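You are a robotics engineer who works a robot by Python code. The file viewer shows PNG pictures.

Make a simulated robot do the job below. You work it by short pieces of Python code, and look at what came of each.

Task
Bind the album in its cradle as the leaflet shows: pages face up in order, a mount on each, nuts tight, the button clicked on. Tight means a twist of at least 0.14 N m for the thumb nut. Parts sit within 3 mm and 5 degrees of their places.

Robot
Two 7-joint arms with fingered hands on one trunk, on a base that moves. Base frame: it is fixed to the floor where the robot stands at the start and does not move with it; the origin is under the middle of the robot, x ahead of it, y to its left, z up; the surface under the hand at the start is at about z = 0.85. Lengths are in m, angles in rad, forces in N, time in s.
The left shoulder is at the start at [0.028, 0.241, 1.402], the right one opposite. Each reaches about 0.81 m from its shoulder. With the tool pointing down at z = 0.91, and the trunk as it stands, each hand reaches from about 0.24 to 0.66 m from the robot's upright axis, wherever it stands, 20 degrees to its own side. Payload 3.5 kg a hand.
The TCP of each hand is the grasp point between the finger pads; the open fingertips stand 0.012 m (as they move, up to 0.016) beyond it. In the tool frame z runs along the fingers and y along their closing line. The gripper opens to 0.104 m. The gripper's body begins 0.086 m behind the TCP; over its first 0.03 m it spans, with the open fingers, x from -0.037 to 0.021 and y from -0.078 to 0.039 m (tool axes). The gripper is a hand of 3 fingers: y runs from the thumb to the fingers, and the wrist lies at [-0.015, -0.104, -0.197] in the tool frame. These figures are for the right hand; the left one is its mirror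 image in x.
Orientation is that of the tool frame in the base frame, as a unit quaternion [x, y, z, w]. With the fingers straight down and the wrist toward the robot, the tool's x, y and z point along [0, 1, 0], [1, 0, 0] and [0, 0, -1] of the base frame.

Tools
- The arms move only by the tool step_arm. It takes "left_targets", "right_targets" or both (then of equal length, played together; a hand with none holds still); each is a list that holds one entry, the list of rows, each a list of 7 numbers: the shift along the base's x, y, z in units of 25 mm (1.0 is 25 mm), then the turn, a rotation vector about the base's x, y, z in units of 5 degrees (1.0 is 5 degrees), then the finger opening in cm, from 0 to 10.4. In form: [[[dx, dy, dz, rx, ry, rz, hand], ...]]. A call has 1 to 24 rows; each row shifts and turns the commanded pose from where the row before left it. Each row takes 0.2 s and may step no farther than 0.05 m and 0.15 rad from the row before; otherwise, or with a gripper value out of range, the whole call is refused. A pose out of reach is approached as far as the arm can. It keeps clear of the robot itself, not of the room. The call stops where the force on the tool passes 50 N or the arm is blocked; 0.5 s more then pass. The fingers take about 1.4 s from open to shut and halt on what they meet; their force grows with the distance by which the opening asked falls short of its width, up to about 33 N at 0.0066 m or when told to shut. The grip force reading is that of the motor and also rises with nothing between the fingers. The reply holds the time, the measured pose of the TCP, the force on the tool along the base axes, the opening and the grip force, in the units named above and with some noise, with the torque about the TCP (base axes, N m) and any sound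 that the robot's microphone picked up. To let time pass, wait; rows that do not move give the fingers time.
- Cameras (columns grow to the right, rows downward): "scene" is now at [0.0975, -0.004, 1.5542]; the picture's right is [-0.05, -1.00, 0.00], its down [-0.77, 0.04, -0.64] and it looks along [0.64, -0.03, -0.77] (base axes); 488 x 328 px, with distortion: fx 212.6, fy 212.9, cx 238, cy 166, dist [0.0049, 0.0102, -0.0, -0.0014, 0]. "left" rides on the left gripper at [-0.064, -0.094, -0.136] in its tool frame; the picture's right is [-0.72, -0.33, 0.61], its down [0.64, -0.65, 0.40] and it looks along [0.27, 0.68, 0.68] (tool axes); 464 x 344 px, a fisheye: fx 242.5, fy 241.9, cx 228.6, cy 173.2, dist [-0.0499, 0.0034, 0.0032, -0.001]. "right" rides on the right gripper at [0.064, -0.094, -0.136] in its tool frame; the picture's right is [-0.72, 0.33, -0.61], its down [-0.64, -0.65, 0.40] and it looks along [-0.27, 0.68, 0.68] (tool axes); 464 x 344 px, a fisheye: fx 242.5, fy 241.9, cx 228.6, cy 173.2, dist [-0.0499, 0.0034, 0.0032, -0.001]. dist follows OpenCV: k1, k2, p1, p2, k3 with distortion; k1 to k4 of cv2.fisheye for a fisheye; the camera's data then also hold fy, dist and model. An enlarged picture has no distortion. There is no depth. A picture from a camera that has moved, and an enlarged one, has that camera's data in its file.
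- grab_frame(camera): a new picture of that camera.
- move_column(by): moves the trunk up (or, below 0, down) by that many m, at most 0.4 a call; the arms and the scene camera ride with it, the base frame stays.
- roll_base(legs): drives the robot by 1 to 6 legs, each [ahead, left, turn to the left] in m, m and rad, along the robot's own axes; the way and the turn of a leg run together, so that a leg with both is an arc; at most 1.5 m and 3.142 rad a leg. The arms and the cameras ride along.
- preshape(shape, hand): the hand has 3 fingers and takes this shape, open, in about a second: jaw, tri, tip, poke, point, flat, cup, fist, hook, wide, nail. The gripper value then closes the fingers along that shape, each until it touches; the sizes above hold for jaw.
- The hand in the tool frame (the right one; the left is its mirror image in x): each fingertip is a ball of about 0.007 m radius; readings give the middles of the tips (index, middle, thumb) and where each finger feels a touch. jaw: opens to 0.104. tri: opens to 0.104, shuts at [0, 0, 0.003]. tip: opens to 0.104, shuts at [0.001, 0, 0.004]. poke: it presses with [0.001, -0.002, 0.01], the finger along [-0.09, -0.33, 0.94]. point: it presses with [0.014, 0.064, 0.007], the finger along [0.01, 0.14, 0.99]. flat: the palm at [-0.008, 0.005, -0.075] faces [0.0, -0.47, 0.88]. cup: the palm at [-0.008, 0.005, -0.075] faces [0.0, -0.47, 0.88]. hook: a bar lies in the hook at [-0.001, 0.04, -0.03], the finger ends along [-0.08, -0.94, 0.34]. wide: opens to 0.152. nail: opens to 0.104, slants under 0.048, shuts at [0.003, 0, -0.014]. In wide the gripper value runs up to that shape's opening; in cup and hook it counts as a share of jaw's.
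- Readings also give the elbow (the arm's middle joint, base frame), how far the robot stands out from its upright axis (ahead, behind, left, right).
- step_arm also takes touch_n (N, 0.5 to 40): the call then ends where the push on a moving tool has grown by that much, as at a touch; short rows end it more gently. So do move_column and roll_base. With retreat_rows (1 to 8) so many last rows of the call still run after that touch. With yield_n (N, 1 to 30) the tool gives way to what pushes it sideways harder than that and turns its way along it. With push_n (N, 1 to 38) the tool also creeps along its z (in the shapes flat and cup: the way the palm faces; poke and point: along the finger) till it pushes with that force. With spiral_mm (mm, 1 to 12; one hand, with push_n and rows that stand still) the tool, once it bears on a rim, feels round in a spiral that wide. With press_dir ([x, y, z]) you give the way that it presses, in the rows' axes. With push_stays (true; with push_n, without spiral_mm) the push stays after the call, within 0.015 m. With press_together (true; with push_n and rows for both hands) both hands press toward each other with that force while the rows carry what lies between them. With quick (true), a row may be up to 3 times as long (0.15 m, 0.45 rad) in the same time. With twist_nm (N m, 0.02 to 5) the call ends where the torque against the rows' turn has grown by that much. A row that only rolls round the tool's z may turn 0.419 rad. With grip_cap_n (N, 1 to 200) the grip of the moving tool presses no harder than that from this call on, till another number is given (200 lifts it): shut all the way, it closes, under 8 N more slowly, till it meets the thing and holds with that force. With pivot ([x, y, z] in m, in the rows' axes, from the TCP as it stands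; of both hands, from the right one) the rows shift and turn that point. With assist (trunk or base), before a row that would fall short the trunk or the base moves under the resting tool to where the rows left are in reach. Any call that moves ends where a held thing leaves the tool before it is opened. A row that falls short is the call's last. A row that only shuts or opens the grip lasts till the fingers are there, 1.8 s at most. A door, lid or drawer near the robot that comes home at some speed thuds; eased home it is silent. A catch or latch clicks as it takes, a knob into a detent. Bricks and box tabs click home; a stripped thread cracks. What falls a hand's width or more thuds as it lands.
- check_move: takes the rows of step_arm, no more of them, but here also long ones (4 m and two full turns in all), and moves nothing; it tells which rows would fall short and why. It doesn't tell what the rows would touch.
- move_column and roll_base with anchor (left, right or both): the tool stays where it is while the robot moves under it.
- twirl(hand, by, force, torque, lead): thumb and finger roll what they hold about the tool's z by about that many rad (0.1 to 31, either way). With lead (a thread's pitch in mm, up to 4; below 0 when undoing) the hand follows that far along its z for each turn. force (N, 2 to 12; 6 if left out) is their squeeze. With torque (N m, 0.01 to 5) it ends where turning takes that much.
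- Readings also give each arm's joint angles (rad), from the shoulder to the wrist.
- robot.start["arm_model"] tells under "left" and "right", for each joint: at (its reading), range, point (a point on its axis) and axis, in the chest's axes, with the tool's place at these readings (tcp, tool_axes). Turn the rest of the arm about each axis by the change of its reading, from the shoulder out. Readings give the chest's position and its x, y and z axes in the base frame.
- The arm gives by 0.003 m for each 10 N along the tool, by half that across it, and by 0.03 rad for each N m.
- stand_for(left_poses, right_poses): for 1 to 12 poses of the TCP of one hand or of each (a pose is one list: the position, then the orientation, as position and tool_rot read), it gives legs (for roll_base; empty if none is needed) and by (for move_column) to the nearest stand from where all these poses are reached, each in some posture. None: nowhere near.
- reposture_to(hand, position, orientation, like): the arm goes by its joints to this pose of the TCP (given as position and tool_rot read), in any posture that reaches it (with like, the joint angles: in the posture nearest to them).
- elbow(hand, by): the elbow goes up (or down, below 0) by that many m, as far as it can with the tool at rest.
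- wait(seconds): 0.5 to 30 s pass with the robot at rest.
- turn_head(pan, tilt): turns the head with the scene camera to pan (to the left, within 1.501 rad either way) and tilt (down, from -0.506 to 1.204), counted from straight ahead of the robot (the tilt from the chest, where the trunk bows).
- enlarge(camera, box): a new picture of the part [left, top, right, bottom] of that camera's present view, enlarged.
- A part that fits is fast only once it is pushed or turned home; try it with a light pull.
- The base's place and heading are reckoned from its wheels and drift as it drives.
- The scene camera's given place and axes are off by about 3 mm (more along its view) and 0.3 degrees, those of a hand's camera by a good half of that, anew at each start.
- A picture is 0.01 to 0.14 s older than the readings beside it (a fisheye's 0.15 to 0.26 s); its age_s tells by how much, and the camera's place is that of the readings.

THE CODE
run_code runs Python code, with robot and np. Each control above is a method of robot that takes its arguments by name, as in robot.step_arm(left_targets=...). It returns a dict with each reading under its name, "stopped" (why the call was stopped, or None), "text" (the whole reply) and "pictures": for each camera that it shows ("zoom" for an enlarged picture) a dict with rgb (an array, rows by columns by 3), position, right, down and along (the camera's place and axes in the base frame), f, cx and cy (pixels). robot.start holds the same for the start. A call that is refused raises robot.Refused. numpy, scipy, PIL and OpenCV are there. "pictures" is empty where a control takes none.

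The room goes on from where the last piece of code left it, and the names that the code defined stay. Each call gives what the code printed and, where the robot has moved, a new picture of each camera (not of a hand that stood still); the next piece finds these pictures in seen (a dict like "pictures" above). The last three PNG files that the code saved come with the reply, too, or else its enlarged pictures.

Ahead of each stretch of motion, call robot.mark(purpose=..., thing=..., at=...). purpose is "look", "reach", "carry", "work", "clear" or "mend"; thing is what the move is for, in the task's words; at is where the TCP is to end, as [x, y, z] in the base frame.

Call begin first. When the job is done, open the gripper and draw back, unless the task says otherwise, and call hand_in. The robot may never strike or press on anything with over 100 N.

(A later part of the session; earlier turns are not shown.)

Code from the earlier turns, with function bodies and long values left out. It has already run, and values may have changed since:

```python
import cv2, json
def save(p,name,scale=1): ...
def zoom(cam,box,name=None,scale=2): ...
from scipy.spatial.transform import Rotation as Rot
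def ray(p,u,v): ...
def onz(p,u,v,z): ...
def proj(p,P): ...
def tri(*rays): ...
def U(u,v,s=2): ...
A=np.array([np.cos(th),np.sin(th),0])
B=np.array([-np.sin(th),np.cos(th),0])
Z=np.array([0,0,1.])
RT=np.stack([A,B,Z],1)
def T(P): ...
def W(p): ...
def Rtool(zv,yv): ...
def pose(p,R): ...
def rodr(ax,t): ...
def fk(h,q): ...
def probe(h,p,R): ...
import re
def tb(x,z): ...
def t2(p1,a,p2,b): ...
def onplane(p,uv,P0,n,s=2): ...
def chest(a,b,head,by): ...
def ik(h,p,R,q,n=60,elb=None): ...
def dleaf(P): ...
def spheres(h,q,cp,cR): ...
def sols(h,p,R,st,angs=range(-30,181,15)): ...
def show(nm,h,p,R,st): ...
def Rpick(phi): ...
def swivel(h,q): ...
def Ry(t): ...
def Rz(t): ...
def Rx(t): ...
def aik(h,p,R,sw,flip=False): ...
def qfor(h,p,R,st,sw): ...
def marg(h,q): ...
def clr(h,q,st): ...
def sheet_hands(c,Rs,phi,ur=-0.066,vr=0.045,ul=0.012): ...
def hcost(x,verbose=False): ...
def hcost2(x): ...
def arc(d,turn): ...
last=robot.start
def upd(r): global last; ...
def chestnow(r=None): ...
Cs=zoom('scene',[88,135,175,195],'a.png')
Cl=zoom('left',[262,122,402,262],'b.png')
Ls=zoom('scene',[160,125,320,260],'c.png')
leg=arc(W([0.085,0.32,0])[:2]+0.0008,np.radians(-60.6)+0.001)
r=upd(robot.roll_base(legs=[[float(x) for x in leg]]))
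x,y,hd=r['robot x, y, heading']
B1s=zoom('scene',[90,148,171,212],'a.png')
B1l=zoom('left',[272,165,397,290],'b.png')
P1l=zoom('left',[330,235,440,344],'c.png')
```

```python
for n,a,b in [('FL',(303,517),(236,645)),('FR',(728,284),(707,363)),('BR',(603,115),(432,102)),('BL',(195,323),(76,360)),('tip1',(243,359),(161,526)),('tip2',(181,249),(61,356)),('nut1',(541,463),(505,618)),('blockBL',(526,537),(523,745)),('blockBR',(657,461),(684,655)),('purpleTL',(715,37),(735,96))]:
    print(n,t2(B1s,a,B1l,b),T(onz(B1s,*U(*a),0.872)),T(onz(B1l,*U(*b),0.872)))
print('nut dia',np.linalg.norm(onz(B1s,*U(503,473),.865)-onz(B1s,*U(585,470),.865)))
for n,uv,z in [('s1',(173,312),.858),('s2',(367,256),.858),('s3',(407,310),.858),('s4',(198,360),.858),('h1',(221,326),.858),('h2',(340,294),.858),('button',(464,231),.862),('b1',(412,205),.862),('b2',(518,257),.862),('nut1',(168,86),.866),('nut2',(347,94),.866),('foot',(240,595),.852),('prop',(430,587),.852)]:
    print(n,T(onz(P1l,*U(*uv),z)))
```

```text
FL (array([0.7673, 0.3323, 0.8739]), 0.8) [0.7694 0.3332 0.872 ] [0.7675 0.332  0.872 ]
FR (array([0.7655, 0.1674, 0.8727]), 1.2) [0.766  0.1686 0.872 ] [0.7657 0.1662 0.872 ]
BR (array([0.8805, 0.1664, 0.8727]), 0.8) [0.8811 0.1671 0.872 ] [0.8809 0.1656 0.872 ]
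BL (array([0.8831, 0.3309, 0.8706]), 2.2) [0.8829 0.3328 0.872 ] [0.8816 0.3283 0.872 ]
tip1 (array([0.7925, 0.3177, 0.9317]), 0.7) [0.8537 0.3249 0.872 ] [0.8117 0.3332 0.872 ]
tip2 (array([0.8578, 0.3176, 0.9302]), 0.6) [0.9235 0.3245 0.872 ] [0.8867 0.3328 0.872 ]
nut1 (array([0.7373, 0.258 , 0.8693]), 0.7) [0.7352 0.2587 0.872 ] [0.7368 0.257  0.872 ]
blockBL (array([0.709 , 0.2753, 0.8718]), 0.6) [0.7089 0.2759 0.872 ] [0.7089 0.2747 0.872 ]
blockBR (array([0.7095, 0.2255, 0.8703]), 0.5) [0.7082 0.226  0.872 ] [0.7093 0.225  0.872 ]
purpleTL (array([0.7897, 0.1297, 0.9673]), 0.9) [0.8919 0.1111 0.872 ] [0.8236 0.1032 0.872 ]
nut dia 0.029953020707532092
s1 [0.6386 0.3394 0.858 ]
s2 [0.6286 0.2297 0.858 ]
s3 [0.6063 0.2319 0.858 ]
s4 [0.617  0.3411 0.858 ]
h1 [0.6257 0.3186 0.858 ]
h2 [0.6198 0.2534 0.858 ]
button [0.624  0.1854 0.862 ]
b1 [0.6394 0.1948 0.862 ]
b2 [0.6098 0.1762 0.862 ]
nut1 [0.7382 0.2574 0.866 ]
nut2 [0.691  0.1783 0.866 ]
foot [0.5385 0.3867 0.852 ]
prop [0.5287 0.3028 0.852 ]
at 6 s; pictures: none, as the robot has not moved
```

```python
from scipy.spatial.transform import Slerp
O=np.zeros(3)
def setframe(o,theta):
    global O,A,B,RT
    O=np.array([o[0],o[1],0.]); A=np.array([np.cos(theta),np.sin(theta),0]); B=np.array([-np.sin(theta),np.cos(theta),0]); RT=np.stack([A,B,Z],1)
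def T(P): return (np.asarray(P)-O)@RT
def W(p): return np.asarray(p)@RT.T+O
def register(model,meas):   # table-frame model points, their measured base-frame points
    M=np.array(model)[:,:2]; Q=np.array(meas)[:,:2]; m=M.mean(0); q=Q.mean(0); H=(M-m).T@(Q-q)
    t=np.arctan2(H[0,1]-H[1,0],H[0,0]+H[1,1]); o=q-Rz(t)[:2,:2]@m
    print('frame',o,np.degrees(t),'res mm',np.round(1000*((M@Rz(t)[:2,:2].T+o)-Q),1).tolist()); return o,t
def cur(h,r=None):
    r=r or last; return T(r[h+'_position']),RT.T@Rot.from_quat(r[h+'_tool_rot']).as_matrix()
OPEN={'left':15.2,'right':10.4}
def dense(h,wps,blend=0.04,start=None):
    p0,R0=start or cur(h); Ps=[p0]; Rs=[R0]; Gs=[OPEN[h]]
    for w in wps:
        Ps.append(np.array(w[0],float)); Rs.append(Rs[-1] if len(w)<2 or w[1] is None else w[1]); Gs.append(Gs[-1] if len(w)<3 or w[2] is None else w[2])
    Ps=np.array(Ps); rot=Rot.from_matrix(np.array(Rs)); n=len(Ps)
    L=[max(np.linalg.norm(Ps[i+1]-Ps[i]),(rot[i+1]*rot[i].inv()).magnitude()/3,1e-5) for i in range(n-1)]
    s=np.r_[0,np.cumsum(L)]; sl=Slerp(s,rot)
    def lin(t): return np.array([np.interp(t,s,Ps[:,k]) for k in range(3)]),sl(np.clip(t,0,s[-1])),np.interp(t,s,Gs)
    bl=[0]+[min(blend if np.isscalar(blend) else blend[i-1],L[i-1]/2,L[i]/2) for i in range(1,n-1)]+[0]
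    def f(t):
        for i in range(1,n-1):
            if abs(t-s[i])<bl[i]:
                k=(t-s[i]+bl[i])/(2*bl[i]); a,b,c=lin(s[i]-bl[i]),lin(s[i]),lin(s[i]+bl[i])
                rv=(1-k)**2*(a[1]*b[1].inv()).as_rotvec()+k*k*(c[1]*b[1].inv()).as_rotvec()
                return (1-k)**2*a[0]+2*k*(1-k)*b[0]+k*k*c[0],Rot.from_rotvec(rv)*b[1],lin(t)[2]
        return lin(t)
    return f,s[-1]
def samples(h,wps,v=0.042,blend=0.04,v0=0.012,v1=0.008,acc=0.012,start=None):
    f,L=dense(h,wps,blend,start)
    for n in range(1,200):
        st=np.minimum(v,np.minimum(v0+acc*np.arange(n),v1+acc*np.arange(n)[::-1]))
        if st.sum()>=L: break
    ts=np.r_[0,np.cumsum(st)]*L/st.sum()
    return [f(min(t,L)) for t in ts]
def torows(S):
    return [[float(x) for x in np.r_[RT@(b[0]-a[0])/0.025,RT@(b[1]*a[1].inv()).as_rotvec()/np.radians(5),b[2]]] for a,b in zip(S[:-1],S[1:])]
def brief(r,hs=('left','right')):
    print('t=%.1f'%r['time'],'stopped:',r['stopped'],[l for l in r['text'].split('\n') if re.search('sound|click|thud|short|heard|slip|left the|touch',l) and not l.startswith('stopped')])
    for h in hs:
        p,R=cur(h,r); q=np.array(r[h+'_joint angles'])
        print(' ',h,'p',p,'F',np.round(np.array(r[h+'_contact_force'])@RT,1),'M',np.round(np.array(r[h+'_moment'])@RT,2),'open',r[h+'_opening'],'grip',r[h+'_finger_force'],'sw %.0f marg %.2f'%(swivel(h,q),marg(h,q)),'clr %.0f'%(1000*clrnow(h,r)))
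def chestT(r=None):
    cp,cR=chestnow(r); return T(cp),RT.T@cR
def clrnow(h,r=None):
    r=r or last; S,rad,E=spheres(h,np.array(r[h+'_joint angles']),*chestT(r)); return (dleaf(S)-rad).min()
def run(rows,**kw):
    n=max(len(v) for v in rows.values())
    rows={h:v+[[0,0,0,0,0,0,v[-1][6]]]*(n-len(v)) for h,v in rows.items()}
    k=int(np.ceil(n/24)); m=int(np.ceil(n/k))
    for i in range(0,n,m):
        r=upd(robot.step_arm(**{h+'_targets':[v[i:i+m]] for h,v in rows.items()},**kw))
        for h,v in rows.items(): OPEN[h]=v[i:i+m][-1][6]
        if r['stopped']: break
    brief(r,list(rows)); return r
def go(h,wps,kw={},**k): return run({h:torows(samples(h,wps,**k))},**kw)
def mark(purpose,thing,p): robot.mark(purpose=purpose,thing=thing,at=[round(float(x),4) for x in W(p)])
# keep the table frame true to the start measurements
o,t=register([[0.7723,0.3361],[0.772,0.1709],[0.886,0.1695],[0.8872,0.3351],[0.6313,0.3239],[0.6249,0.2592]],[W([*p,0]) for p in [(0.7675,0.3325),(0.7657,0.1674),(0.881,0.1664),(0.8825,0.3315),(0.6257,0.3186),(0.6198,0.2534)]])
setframe(o,t)
mark('reach','back cover',[0.8294,0.284,0.871])
r=upd(robot.move_column(by=-0.09)); brief(r); print(r['chest position'],r['chest axes'],T(r['chest position']))
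Rcov=Rz(np.radians(-0.4))@Rpick(0)
r=go('left',[([0.826,0.284,0.955],Rcov,13.0)])
print(r['left_fingertips'])
```

```text
frame [-0.0067 -0.0056] -22.33040037603799 res mm [[-0.9, -0.2], [1.1, -1.1], [0.0, -0.5], [-0.8, 0.4], [0.3, 0.5], [0.3, 1.0]]
t=8.0 stopped: None []
  left p [0.773  0.2853 1.0701] F [-0.3 -0.2  0. ] M [0.   0.   0.02] open 0.1517 grip 0.0 sw 48 marg 0.34 clr 74
  right p [ 0.2964 -0.2072  1.0145] F [ 0.9 -0.5 -0.3] M [-0.01 -0.01  0.03] open 0.1036 grip 0.1 sw 43 marg 0.52 clr 212
[0.2071, 0.2392, 1.3129] [[0.4926, -0.8683, -0.0575], [0.8698, 0.4934, 0.0], [0.0284, -0.05, 0.9983]] [0.1047 0.3077 1.3129]
t=9.6 stopped: None []
  left p [0.8255 0.2825 0.9548] F [ 0.1 -0.1 -0.3] M [-0.02  0.    0.02] open 0.1309 grip 0.0 sw 47 marg 0.76 clr 43
[[-0.0066, 0.0695, -0.0044], [0.0102, 0.0714, -0.0041], [0.0004, -0.0712, -0.0057]]
at 10 s; pictures: scene, right, left
```

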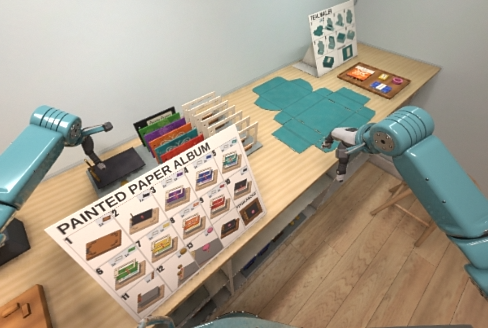

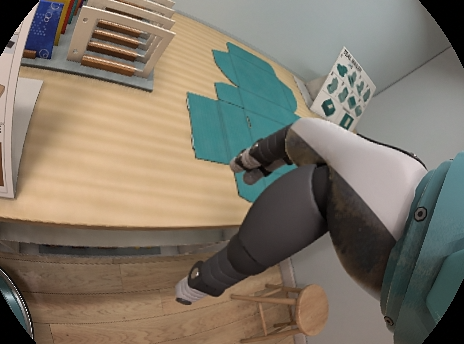

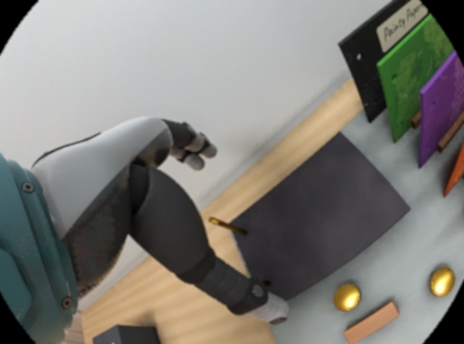

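```python
def qnow(h,p,R,sw):
    cp,cR=chestT(); return aik(h,cR.T@(np.array(p)-cp),cR.T@R,sw)
def clrq(h,q):
    S,rad,E=spheres(h,q,*chestT()); return (dleaf(S)-rad).min()
for sw in (40,47,55,65,75):
    q=qnow('left',[0.829,0.284,0.870],Rcov,sw); print(sw,q,clrq('left',q))
B2l=zoom('left',[200,115,425,340],'a.png')
B2s=zoom('scene',[60,115,165,205],'b.png')
```

```text
40 [ 0.7579  0.4631 -0.4479  0.885   0.1653 -0.993   0.8368] 0.009536182822277424
47 [ 0.7857  0.507  -0.5722  0.885   0.2397 -0.9821  0.9005] 0.016716317239638186
55 [ 0.8257  0.5529 -0.7197  0.885   0.3242 -0.9648  0.9726] 0.024907125237764997
65 [ 0.8881  0.6021 -0.9129  0.885   0.4291 -0.9363  1.0611] 0.034934308372996666
75 [ 0.9631  0.64   -1.1157  0.885   0.533  -0.9004  1.1476] 0.04455687082405765
at 10 s; pictures: a.png, b.png
```

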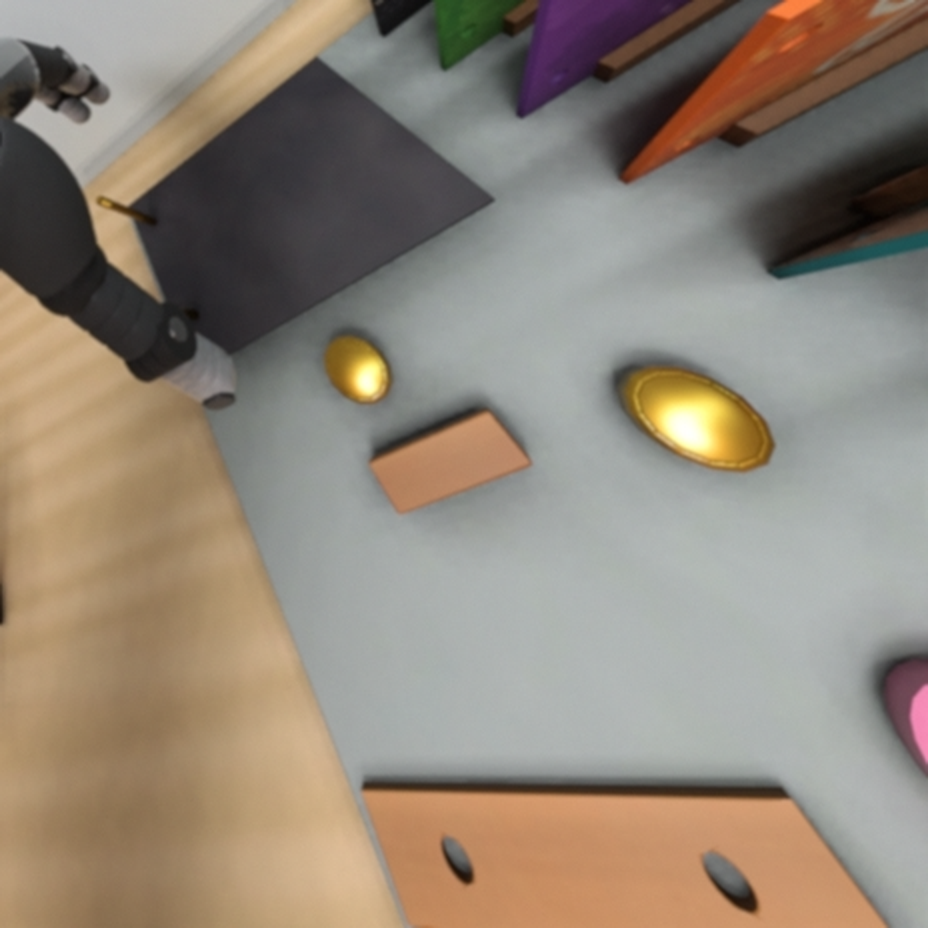

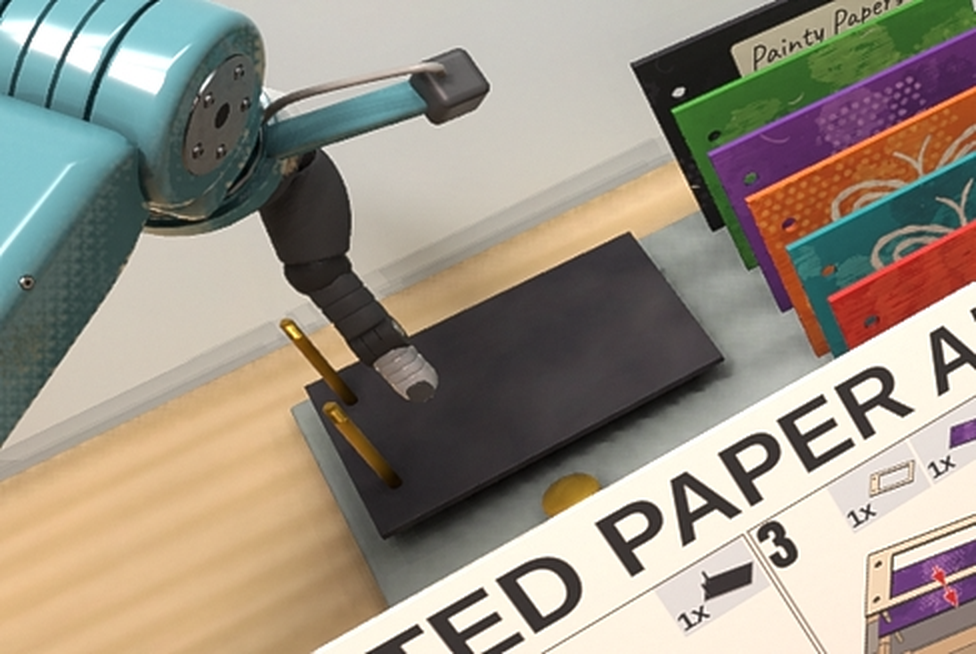

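```python
for n,uv in [('FR',(494,200)),('BR',(317,58)),('Fedge',(240,349)),('post2 foot',(150,218))]: print(n,T(onz(B2l,*U(*uv),0.872)))
for n,uv in [('FL',(380,534)),('FR',(724,356)),('BR',(629,232)),('BL',(303,385))]: print(n,T(onz(B2s,*U(*uv),0.872)))
print(t2(B2s,(724,356),B2l,(494,200)),t2(B2s,(629,232),B2l,(317,58)),t2(B2s,(287,324),B2l,(101,202)))
pl,Rl=cur('left')
def intool(h,P,r=None): p,R=cur(h,r); return (T(P)-p)@R
for n,uv in [('tipcentre',(210,381)),('tip end',(230,400)),('joint',(164,347)),('joint2',(72,283)),('base',(20,190))]:
    print(n,intool('left',onplane(B2l,uv,W(pl),RT@Rl[:,0])))
ft=np.array(last['left_fingertips']); print(2*proj(B2l,W(pl+ft@Rl.T))+.5, 2*proj(B2s,W(pl+ft@Rl.T))+.5)
zoom('left',[160,105,230,175],'a.png'); zoom('left',[225,265,300,340],'b.png');
```

```text
FR [0.7677 0.1716 0.872 ]
BR [0.8828 0.1691 0.872 ]
Fedge [0.7705 0.3081 0.872 ]
post2 foot [0.8677 0.3237 0.872 ]
FL [0.7764 0.338  0.872 ]
FR [0.7726 0.1723 0.872 ]
BR [0.8871 0.1716 0.872 ]
BL [0.8911 0.3365 0.872 ]
(array([0.7667, 0.173 , 0.8778]), 0.0) (array([0.8757, 0.1722, 0.8818]), 0.7) (array([0.8604, 0.3213, 0.9319]), 0.5)
tipcentre [-0.     -0.0757 -0.0144]
tip end [ 0.     -0.0812 -0.0071]
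joint [-0.     -0.066  -0.0327]
joint2 [-0.     -0.0506 -0.0645]
base [-0.     -0.0242 -0.0767]
[[107.4245  95.1604]
 [ 87.0127 112.2407]
 [214.9537 364.6857]] [[337.0588 194.9598]
 [298.2053 209.7461]
 [424.3043 378.3351]]
at 10 s; pictures: a.png, b.png
```

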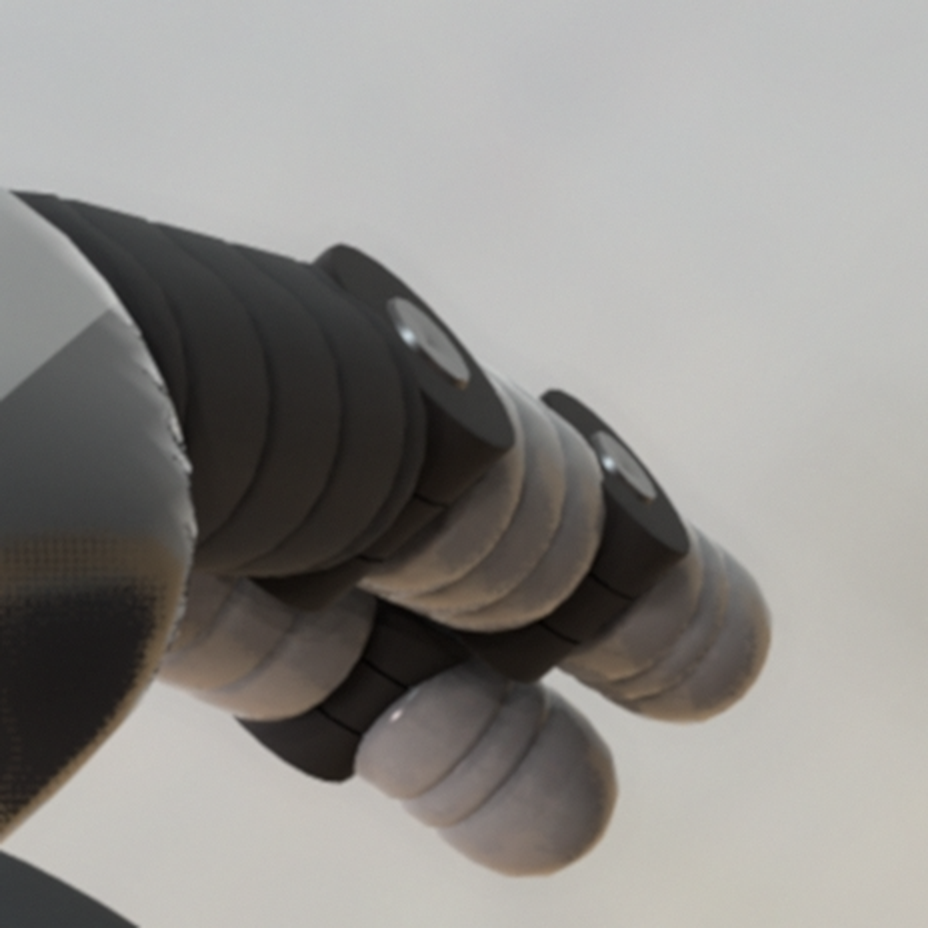

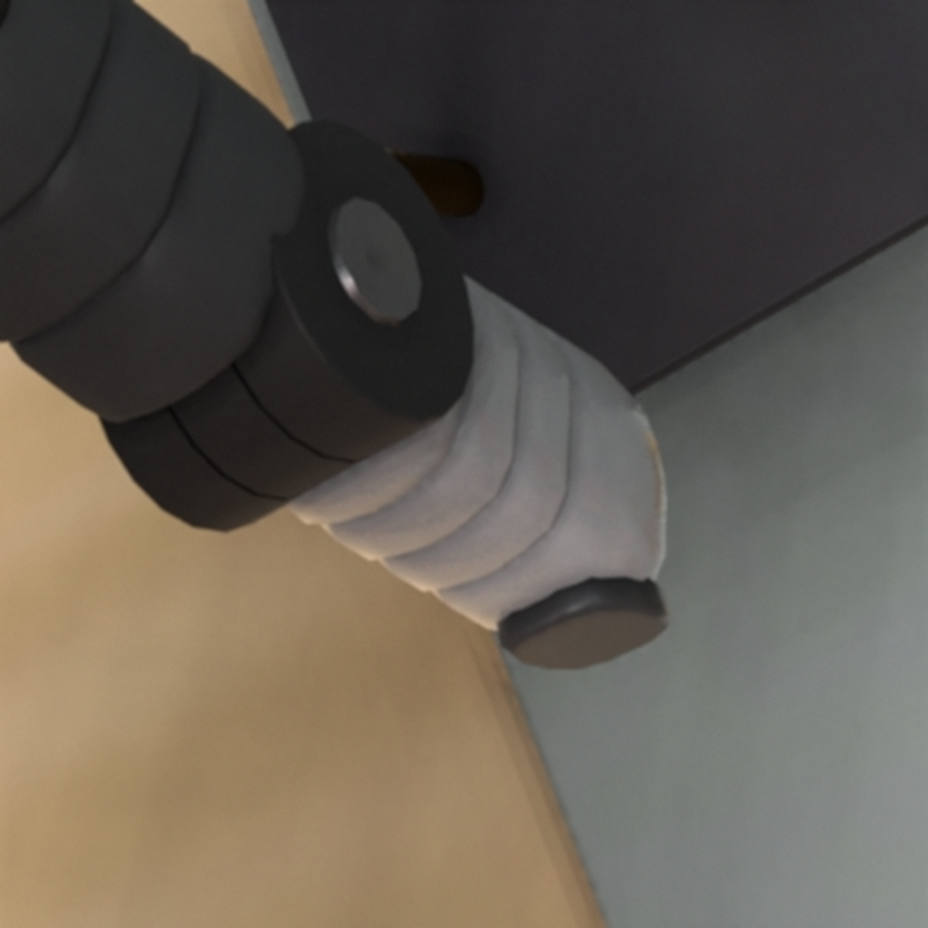

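```python
r=upd(robot.elbow(hand='left',by=0.04)); brief(r,['left'])
Rcov=Rz(np.radians(-1.0))@Rpick(0)
r=go('left',[([0.8265,0.284,0.8695],Rcov,13.0)],kw=dict(touch_n=6),v=0.02,v0=0.008,v1=0.004,acc=0.006)
print(r['left_fingertips'])
```

```text
t=10.6 stopped: None []
  left p [0.8262 0.2814 0.956 ] F [-0.   0.3  0.1] M [-0.04 -0.01  0.  ] open 0.1304 grip 0.1 sw 67 marg 0.84 clr 75
t=14.5 stopped: None []
  left p [0.8265 0.2857 0.8695] F [-1.1  0.2 -0.4] M [ 0.01 -0.01 -0.01] open 0.1304 grip 0.0 sw 66 marg 0.86 clr 37
[[-0.0061, 0.0722, -0.0048], [0.0107, 0.0719, -0.0042], [0.0004, -0.0712, -0.0057]]
at 15 s; pictures: scene, left
```

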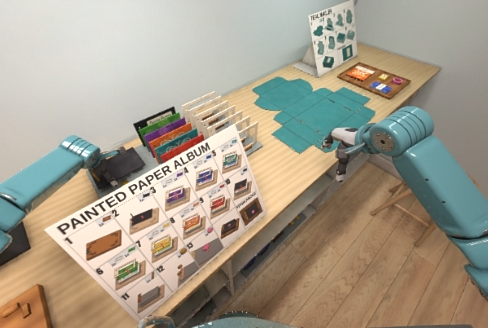

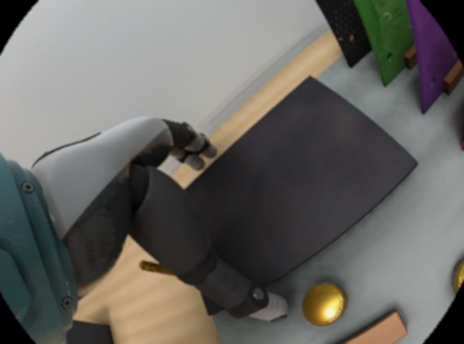

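```python
from scipy.optimize import least_squares
from scipy.ndimage import map_coordinates, gaussian_filter
def plate_edges(Wd,Ln,th,cam_obj,which,rng={}):
    # object axes: (v,u,n); origin at the middle; gives the silhouette edges seen from cam_obj
    E=[]; hw,hl=Wd/2,Ln/2
    for k in which:
        ax,sg={'T':(0,1),'B':(0,-1),'L':(1,1),'R':(1,-1)}[k]
        facing=(cam_obj[ax]*sg>(hw,hl)[ax]); n=(-th/2 if facing else th/2)*np.sign(cam_obj[2])
        lo,hi=rng.get(k,(-1,1)); t=np.linspace(lo*0.96,hi*0.96,40)
        P=np.stack([np.full(40,sg*hw),t*hl,np.full(40,n)],1) if ax==0 else np.stack([t*hw,np.full(40,sg*hl),np.full(40,n)],1)
        E.append((P,np.tile([0,1.,0] if ax==0 else [1.,0,0],(40,1))))
    return E
def find_edges(pic,Pw,Dw,rg,sig=1.0):
    if '_sm' not in pic: pic['_sm']=gaussian_filter(pic['rgb'].astype(float),(sig,sig,0))
    im=pic['_sm']; a=np.atleast_2d(proj(pic,Pw)); b=np.atleast_2d(proj(pic,Pw+Dw*1e-3)); t=b-a; t/=np.linalg.norm(t,axis=1)[:,None]; nr=np.stack([-t[:,1],t[:,0]],1)
    s=np.arange(-rg,rg+.01,0.25); H,Wd=im.shape[:2]
    G=0
    for off in (-1.5,0,1.5):
        xy=a[:,None]+s[None,:,None]*nr[:,None]+off*t[:,None]
        G=G+np.stack([map_coordinates(im[...,c],[xy[...,1],xy[...,0]],order=1,mode='nearest') for c in range(3)],-1)/3
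    g=np.linalg.norm(G[:,4:]-G[:,:-4],axis=2); ss=s[2:-2]; k=g.argmax(1); gm=g.max(1)
    wv=np.clip(g-0.7*gm[:,None],0,None)*(np.abs(ss[None]-ss[k][:,None])<2.5); so=(wv*ss).sum(1)/(wv.sum(1)+1e-9)
    e=a+so[:,None]*nr
    ok=(gm>3)&(k>0)&(k<len(ss)-1)&(a[:,0]>3)&(a[:,0]<Wd-4)&(a[:,1]>3)&(a[:,1]<H-4)&(((Pw-pic['position'])@pic['along'])>0.01)
    return e,nr,ok
def fit(views,c,R,edgefn,ranges=(10,6,4,3),free=(1,1,1,1,1,1),draw=None,prior=None):
    # c,R in table coords; views: list of (pic,spec)
    free=np.array(free,bool); c=np.array(c,float); c0=c.copy(); R0=R.copy()
    for rg in ranges:
        obs=[]
        for pic,spec in views:
            E=edgefn((T(pic['position'])-c)@R,spec); P=np.vstack([e[0] for e in E]); D=np.vstack([e[1] for e in E])
            e,nr,ok=find_edges(pic,W(c+P@R.T),D@R.T@RT.T,rg); obs.append((pic,P[ok],e[ok],nr[ok]))
        def pose(x):
            y=np.zeros(6); y[free]=x; return c+R@y[:3]*1e-3,R@Rot.from_rotvec(y[3:]*0.01).as_matrix()
        def res(x):
            cc,RR=pose(x); o=[((np.atleast_2d(proj(p,W(cc+P@RR.T)))-e)*nr).sum(1) for p,P,e,nr in obs if len(P)]
            if prior is not None: o.append(np.r_[(cc-c0)@R0*1e3,np.degrees(Rot.from_matrix(R0.T@RR).as_rotvec())]/np.array(prior)*0.3)
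            return np.concatenate(o)
        s=least_squares(res,np.zeros(free.sum()),loss='cauchy',f_scale=max(0.4,rg/6)); c,R=pose(s.x)
    rr=res(s.x); print('fit: n=%d inl=%d med=%.2f px'%(len(rr),(np.abs(rr)<0.8).sum(),np.median(np.abs(rr))))
    if draw:
        ims=[]
        for (pic,P,e,nr) in obs:
            im=cv2.resize(pic['rgb'],None,fx=2,fy=2,interpolation=cv2.INTER_CUBIC)
            if len(P):
                for q,ee in zip(np.atleast_2d(proj(pic,W(c+P@R.T))),e):
                    cv2.circle(im,tuple(int(round((2*x+.5)*8)) for x in ee),14,(255,0,0),-1,cv2.LINE_AA,3); cv2.circle(im,tuple(int(round((2*x+.5)*8)) for x in q),9,(0,255,0),-1,cv2.LINE_AA,3)
            ims.append(im)
        Hh=max(i.shape[0] for i in ims); save(np.hstack([np.pad(i,((0,Hh-i.shape[0]),(0,0),(0,0))) for i in ims]),draw)
    return c,R
def plate(Wd,Ln,th): return lambda cam,spec: plate_edges(Wd,Ln,th,cam,list(spec),{k:v for k,v in spec.items() if v})
def eul(R): return np.round(np.degrees(Rot.from_matrix(R).as_rotvec()),2)
def rel(h,c,R,r=None):
    p,Rh=cur(h,r); Rv=Rh@np.array([[0,1,0],[1,0,0],[0,0,-1.]])   # hand axes as (v,u,n)
    return (c-p)@Rv,Rv.T@R
B3=zoom('left',[180,70,425,315])
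c,R=fit([(B3,dict(T=(-1,0.3),R=None,B=(-1,0.2)))],[0.826,0.2535,0.8705],Rz(np.radians(-1)),plate(0.1145,0.1655,0.003),draw='a.png')
print(c,eul(R)); a_,b_=rel('left',c,R); print(a_,eul(b_))
c,R=fit([(B3,dict(T=(-1,0.3),R=None,B=(-1,0.2)))],[0.826,0.2535,0.8705],Rz(np.radians(-1)),plate(0.1145,0.1655,0.003),free=(1,1,1,0,0,1))
print(c,eul(R))
```

```text
fit: n=119 inl=96 med=0.05 px
[0.8254 0.2563 0.8783] [-1.21  3.82 -2.11]
[-0.0008 -0.0294  0.0087] [-1.14  3.75 -1.44]
fit: n=115 inl=111 med=0.09 px
[0.8264 0.2538 0.8736] [ 0.    0.   -0.54]
at 15 s; pictures: a.png
```

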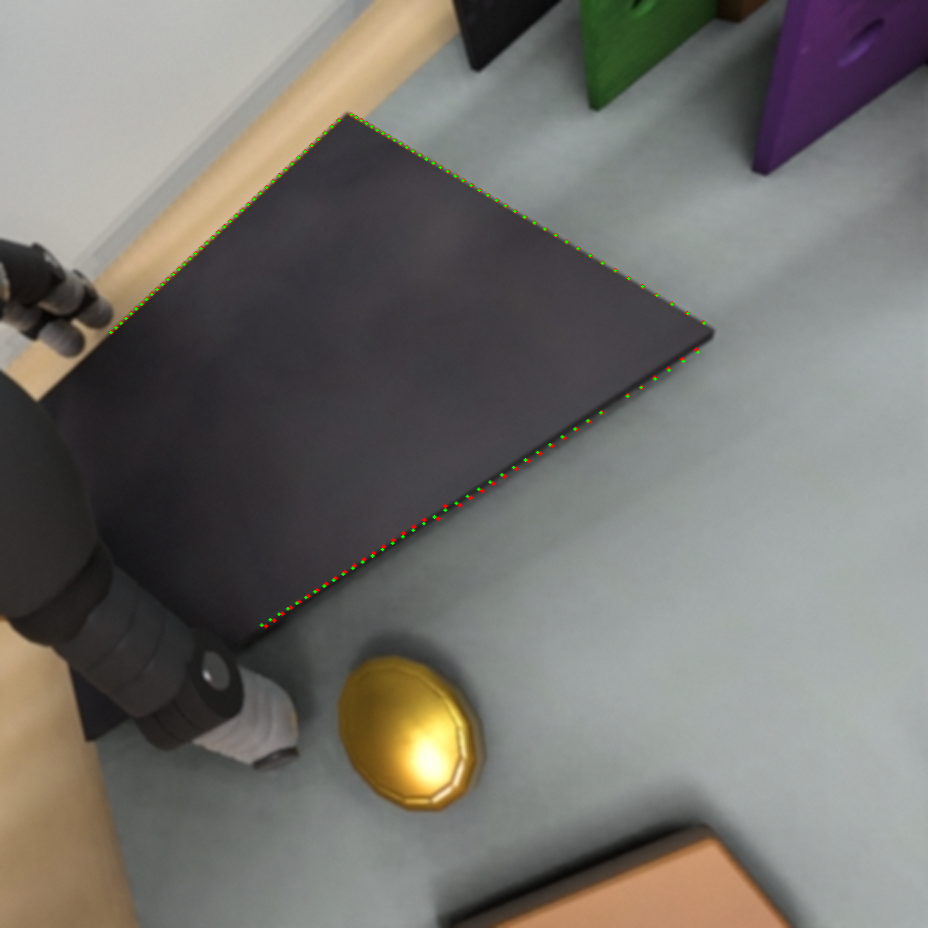

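```python
def grip(h,o,n=1,**kw): return run({h:[[0,0,0,0,0,0,float(o)]]*n},**kw)
r=grip('left',10.0,grip_cap_n=12); print(r['text'])
```

```text
t=15.9 stopped: None ['left_touch: [[-0.0073, 0.0566, -0.007], [0.0103, 0.0575, -0.0028], [0.0005, -0.0564, -0.0074]]']
  left p [0.8264 0.2849 0.8695] F [-1.7  0.8  5.4] M [-0.03  0.13 -0.04] open 0.1101 grip 12.1 sw 66 marg 0.87 clr 37
time: 15.9
left_position: [0.866, -0.056, 0.8695]
left_tool_rot: [0.834, 0.552, -0.001, -0.001]
left_contact_force: [-1.3, 1.4, 5.4]
left_mean force: [-0.59, 0.41, 1.53]
left_moment: [0.02, 0.13, -0.04]
left_opening: 0.1101
left_finger_force: 12.1
left_shape: wide
left_fingertips: [[-0.006, 0.0645, -0.0002], [0.0115, 0.0604, 0.0034], [0.0006, -0.0635, 0.0005]]
left_touch: [[-0.0073, 0.0566, -0.007], [0.0103, 0.0575, -0.0028], [0.0005, -0.0564, -0.0074]]
left_joint angles: [0.888, 0.614, -0.935, 0.904, 0.443, -0.939, 1.073]
left_elbow: [0.6617, 0.2406, 1.1493]
right_position: [0.1891, -0.3102, 1.0136]
right_tool_rot: [0.967, 0.256, 0.0, 0.0]
right_contact_force: [0.8, 0.3, -0.2]
right_mean force: [-0.04, -0.27, 0.0]
right_moment: [0.01, -0.01, -0.03]
right_opening: 0.1036
right_finger_force: 0.0
right_shape: jaw
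right_fingertips: [[0.0057, 0.0583, 0.003], [-0.0112, 0.0588, 0.0037], [-0.0011, -0.0586, 0.0016]]
right_joint angles: [0.447, 0.675, -0.318, 1.991, 0.518, -1.487, 0.499]
right_elbow: [-0.0945, -0.0903, 1.0995]
left joints allow a turn about the tool's z of: [0.524, -0.524]
trunk travel left (down, up): [-0.407, 0.347]
robot x, y, heading: [0.2013, 0.2578, -1.057]
stands out: [0.667, 0.24, 0.49, 0.498]
chest position: [0.2069, 0.239, 1.3133]
chest axes: [[0.4926, -0.8684, -0.0574], [0.8698, 0.4934, 0.0002], [0.0281, -0.05, 0.9984]]
head pan, tilt: [-0.052, 0.88]
at 16 s; pictures: scene, left
```

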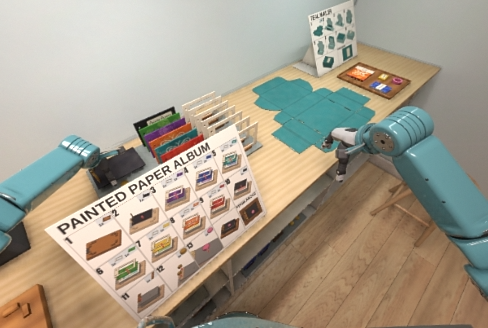

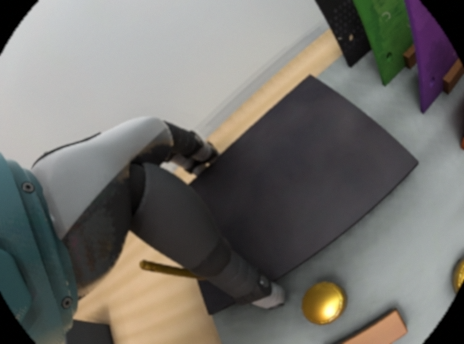

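```python
mark('carry','back cover',[0.4987,0.689,0.873])
r=go('left',[([0.8264,0.285,0.90],Rcov),([0.81,0.30,0.935],Rcov)],v=0.025,v0=0.006,v1=0.01,acc=0.008,blend=0.015)
print(r['left_fingertips'],r.get('left_touch'))
B4=zoom('left',[180,70,425,315])
pl,Rl=cur('left')
c,R=fit([(B4,dict(T=(-1,0.3),R=None,B=(-1,0.2)))],pl+[0,-0.031,0.005],Rz(np.radians(-1)),plate(0.114,0.166,0.003),draw='a.png',ranges=(16,10,6,4,3))
print(c,eul(R)); a_,b_=rel('left',c,R); print(a_,eul(b_))
```

```text
t=17.5 stopped: None ['left_touch: [[-0.0063, 0.0569, -0.0054], [0.0107, 0.0568, -0.0045], [-0.0003, -0.0568, -0.005]]']
  left p [0.8108 0.2999 0.933 ] F [ 1.1  0.8 -1. ] M [ 0.01 -0.03  0.01] open 0.1093 grip 12.2 sw 70 marg 0.86 clr 77
[[-0.0069, 0.0622, 0.0009], [0.0115, 0.0604, 0.0034], [-0.0002, -0.0621, 0.0004]] [[-0.0063, 0.0569, -0.0054], [0.0107, 0.0568, -0.0045], [-0.0003, -0.0568, -0.005]]
fit: n=120 inl=120 med=0.03 px
[0.8117 0.2672 0.9317] [12.85 -1.08 -1.14]
[ 0.0015 -0.0327 -0.0012] [12.67 -0.84 -0.07]
at 18 s; pictures: scene, left, a.png
```

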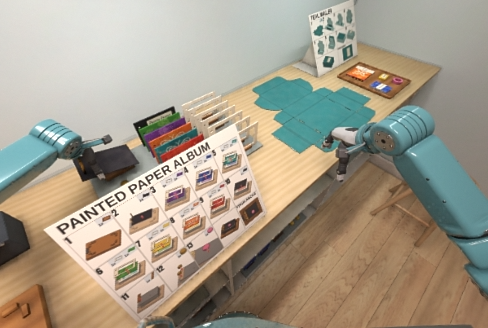

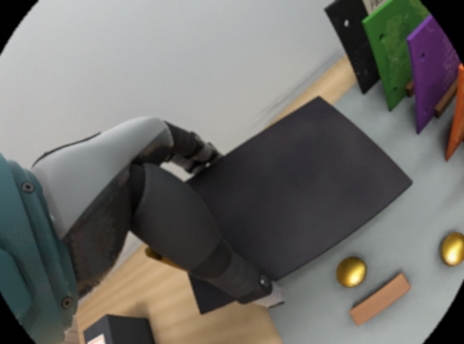

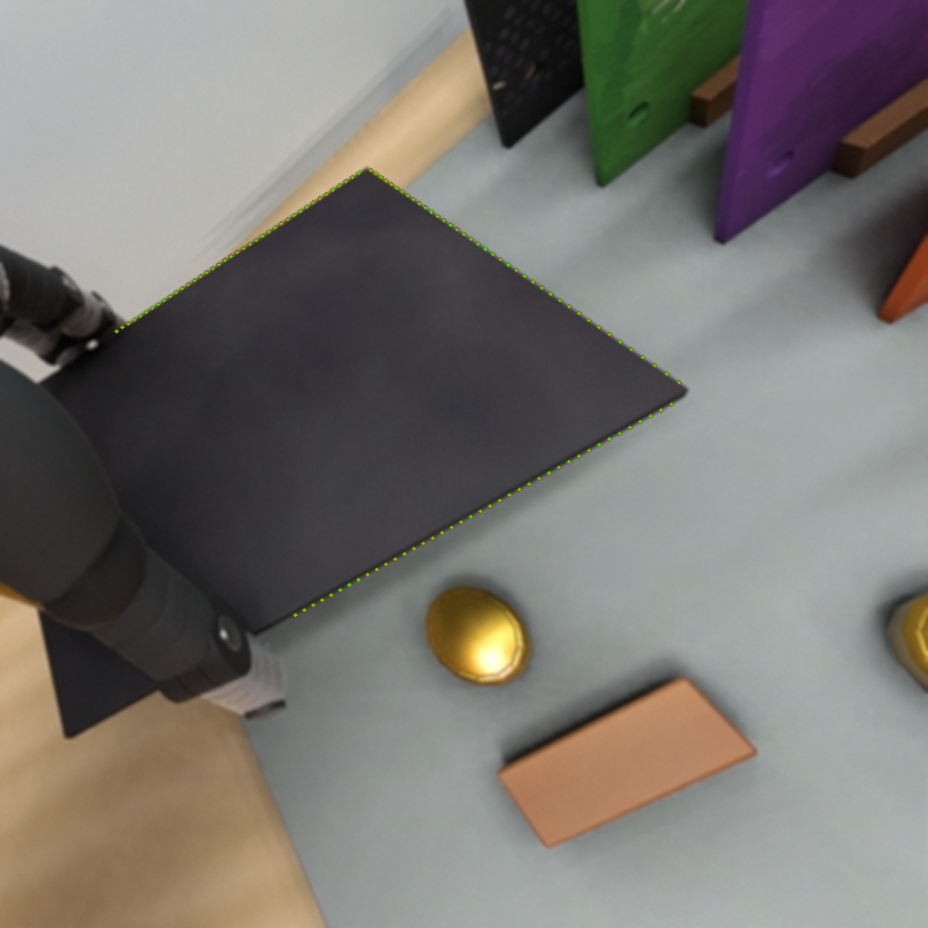

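```python
HV=np.array([[0,1,0],[1,0,0],[0,0,-1.]])
def hand_for(c,R,inh):   # hand pose that puts a thing held as inh=(offset,rotation) at c,R
    Rv=R@inh[1].T; return np.array(c)-Rv@inh[0],Rv@HV
INH=(a_,b_); POCK=np.array([0.4987,0.6583])
def sim(h,S,sws=(45,70)):
    for sw in sws:
        o=[]
        for p,R,g in S:
            q=qnow(h,p,R.as_matrix(),sw); o.append((np.nan,np.nan,np.nan) if q is None else (marg(h,q),clrq(h,q),q[3]))
        o=np.array(o); print('sw',sw,'rows',len(S)-1,'min marg %.2f min clr %.0f'%(o[:,0].min(),1000*o[:,1].min()),'elbow %.2f..%.2f'%(o[:,2].min(),o[:,2].max()))
def chk(rows):
    n=max(len(v) for v in rows.values()); r=robot.check_move(**{h+'_targets':[v[:24]] for h,v in rows.items()}); print([l for l in r['text'].split('\n') if 'fingertips' not in l])
pe,Re=hand_for([*POCK,0.90],np.eye(3),INH); print(pe,eul(Re@Rpick(0).T))
wps=[([0.77,0.40,0.99],Re),([0.66,0.56,0.995],Re),([0.52,0.68,0.96],Re),(pe,Re)]
S=samples('left',wps,v=0.032,blend=0.06); sim('left',S,(40,55,70)); chk({'left':torows(S)})
```

```text
[0.4971 0.6904 0.894 ] [-12.67   0.84   0.07]
sw 40 rows 20 min marg 0.35 min clr 35 elbow 1.27..2.16
sw 55 rows 20 min marg 0.35 min clr 56 elbow 1.27..2.16
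sw 70 rows 20 min marg 0.15 min clr 76 elbow 1.27..2.16
['every row is in reach']
at 18 s; pictures: scene
```

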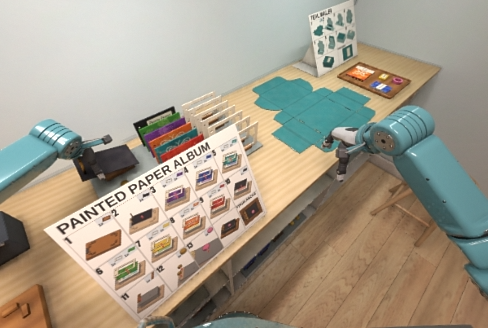

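```python
r=run({'left':torows(S)})
print(r['left_fingertips'])
B5=zoom('left',[180,70,425,315])
pl,Rl=cur('left')
def from_hand(h,inh,r=None):
    p,Rh=cur(h,r); Rv=Rh@HV; return p+Rv@inh[0],Rv@inh[1]
c,R=fit([(B5,dict(T=(-1,0.3),R=None,B=(-1,0.2)))],*from_hand('left',INH),plate(0.114,0.166,0.003),draw='a.png',ranges=(12,8,6,4,3))
print(c,eul(R)); a_,b_=rel('left',c,R); print(a_,eul(b_))
```

```text
t=21.3 stopped: stopped in row 17 (left hand): the held thing left the tool; the commanded pose is now the measured one []
  left p [0.5557 0.6505 0.9674] F [-0.8 -0.5 -1. ] M [-0.04  0.    0.01] open 0.0955 grip 0.0 sw 135 marg 0.31 clr 210
[[-0.0058, 0.0556, 0.0039], [0.0108, 0.0563, 0.0038], [0.0006, -0.0571, 0.0017]]
fit: n=2 inl=2 med=0.07 px
[0.4551 0.5988 1.1554] [ 74.78 -85.23 -57.28]
[-0.104  -0.0914  0.1701] [ 84.34 -81.48 -67.78]
at 21 s; pictures: scene, left, a.png
```

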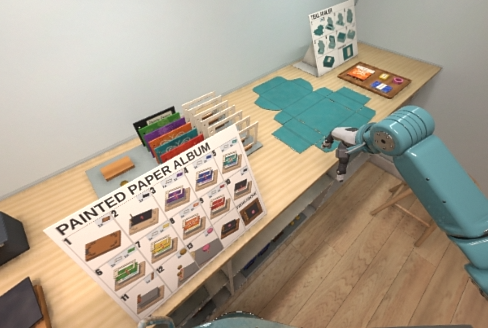

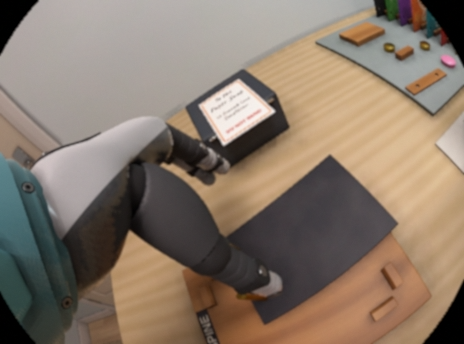

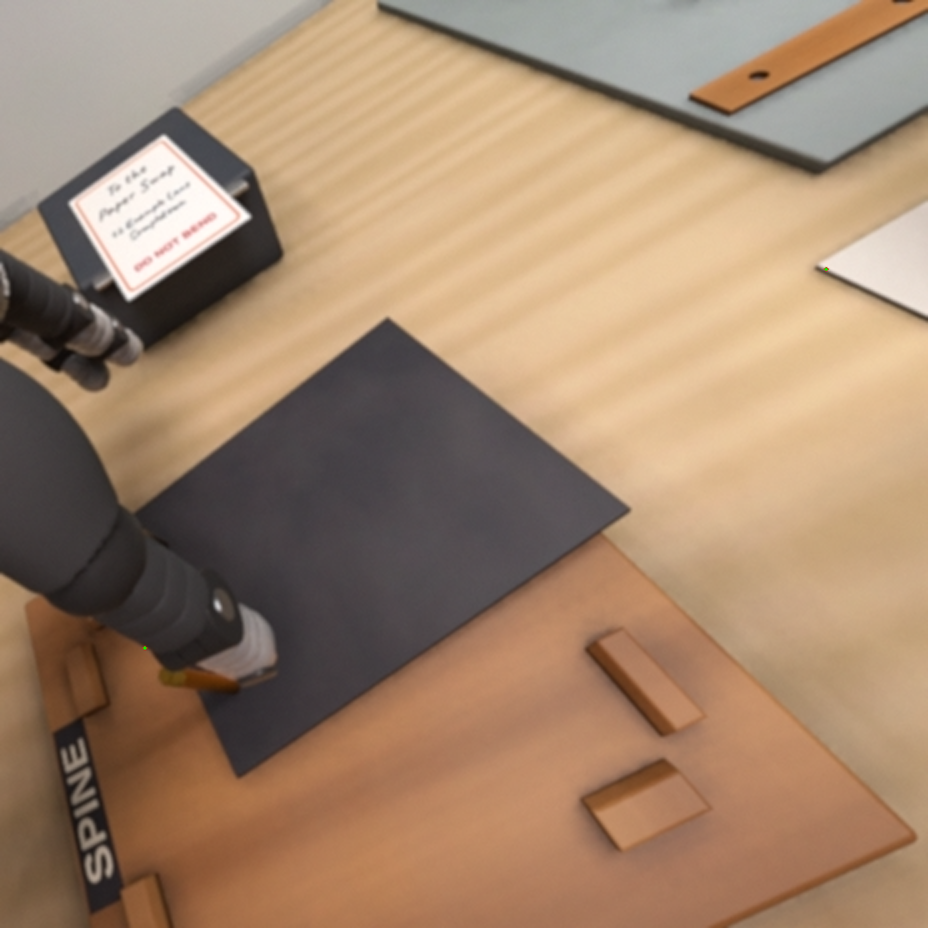

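```python
print(last['text'])
M1=zoom('left',[170,130,440,344],'b.png')
M2=zoom('scene',[0,240,110,328],'c.png')
cs=[T(onz(B5,*U(*uv),0.875)) for uv in [(239,776),(630,509),(388,319)]]; print(cs,np.linalg.norm(cs[0]-cs[1]),np.linalg.norm(cs[1]-cs[2]))
c0=(cs[0]+cs[2])/2; vv=cs[2]-cs[1]; R0=Rz(np.arctan2(vv[1],vv[0]))
c,R=fit([(B5,dict(T=(-1,0.2),R=None,B=None))],c0,R0,plate(0.114,0.166,0.003),draw='a.png',ranges=(8,6,4,3))
print(c,eul(R))
```

```text
time: 21.3
left_position: [0.7545, 0.385, 0.9674]
left_tool_rot: [0.825, 0.554, -0.097, 0.054]
left_contact_force: [-0.9, -0.2, -1.0]
left_moment: [-0.04, 0.02, 0.01]
left_opening: 0.0955
left_finger_force: 0.0
left_shape: wide
left_fingertips: [[-0.0058, 0.0556, 0.0039], [0.0108, 0.0563, 0.0038], [0.0006, -0.0571, 0.0017]]
left_joint angles: [1.105, 2.258, -2.051, 2.149, -0.188, -0.176, 2.126]
left_elbow: [0.568, 0.5976, 1.3834]
right_position: [0.1889, -0.311, 1.0129]
right_tool_rot: [0.967, 0.256, 0.0, 0.0]
right_contact_force: [0.8, -0.1, 0.4]
right_moment: [0.02, -0.02, 0.03]
right_opening: 0.1036
right_finger_force: 0.1
right_shape: jaw
right_fingertips: [[0.0057, 0.0583, 0.003], [-0.0112, 0.0588, 0.0037], [-0.0011, -0.0586, 0.0016]]
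right_joint angles: [0.449, 0.675, -0.318, 1.995, 0.522, -1.491, 0.501]
right_elbow: [-0.089, -0.0893, 1.0977]
left joints allow a turn about the tool's z of: [6.283, -2.443]
trunk travel left (down, up): [-0.406, 0.348]
robot x, y, heading: [0.2014, 0.2576, -1.057]
stands out: [0.566, 0.24, 0.616, 0.498]
chest position: [0.2072, 0.2391, 1.3112]
chest axes: [[0.4926, -0.8683, -0.0591], [0.8698, 0.4934, -0.0001], [0.0293, -0.0514, 0.9983]]
head pan, tilt: [-0.052, 0.88]
stopped in row 17 (left hand): the held thing left the tool; the commanded pose is now the measured one
[array([0.4871, 0.6923, 0.875 ]), array([0.5019, 0.5251, 0.875 ]), array([0.6203, 0.5352, 0.875 ])] 0.16787831514819176 0.11887095900809341
fit: n=120 inl=118 med=0.03 px
[0.549  0.618  0.8827] [-4.88  1.08  4.26]
at 21 s; pictures: b.png, c.png, a.png
```

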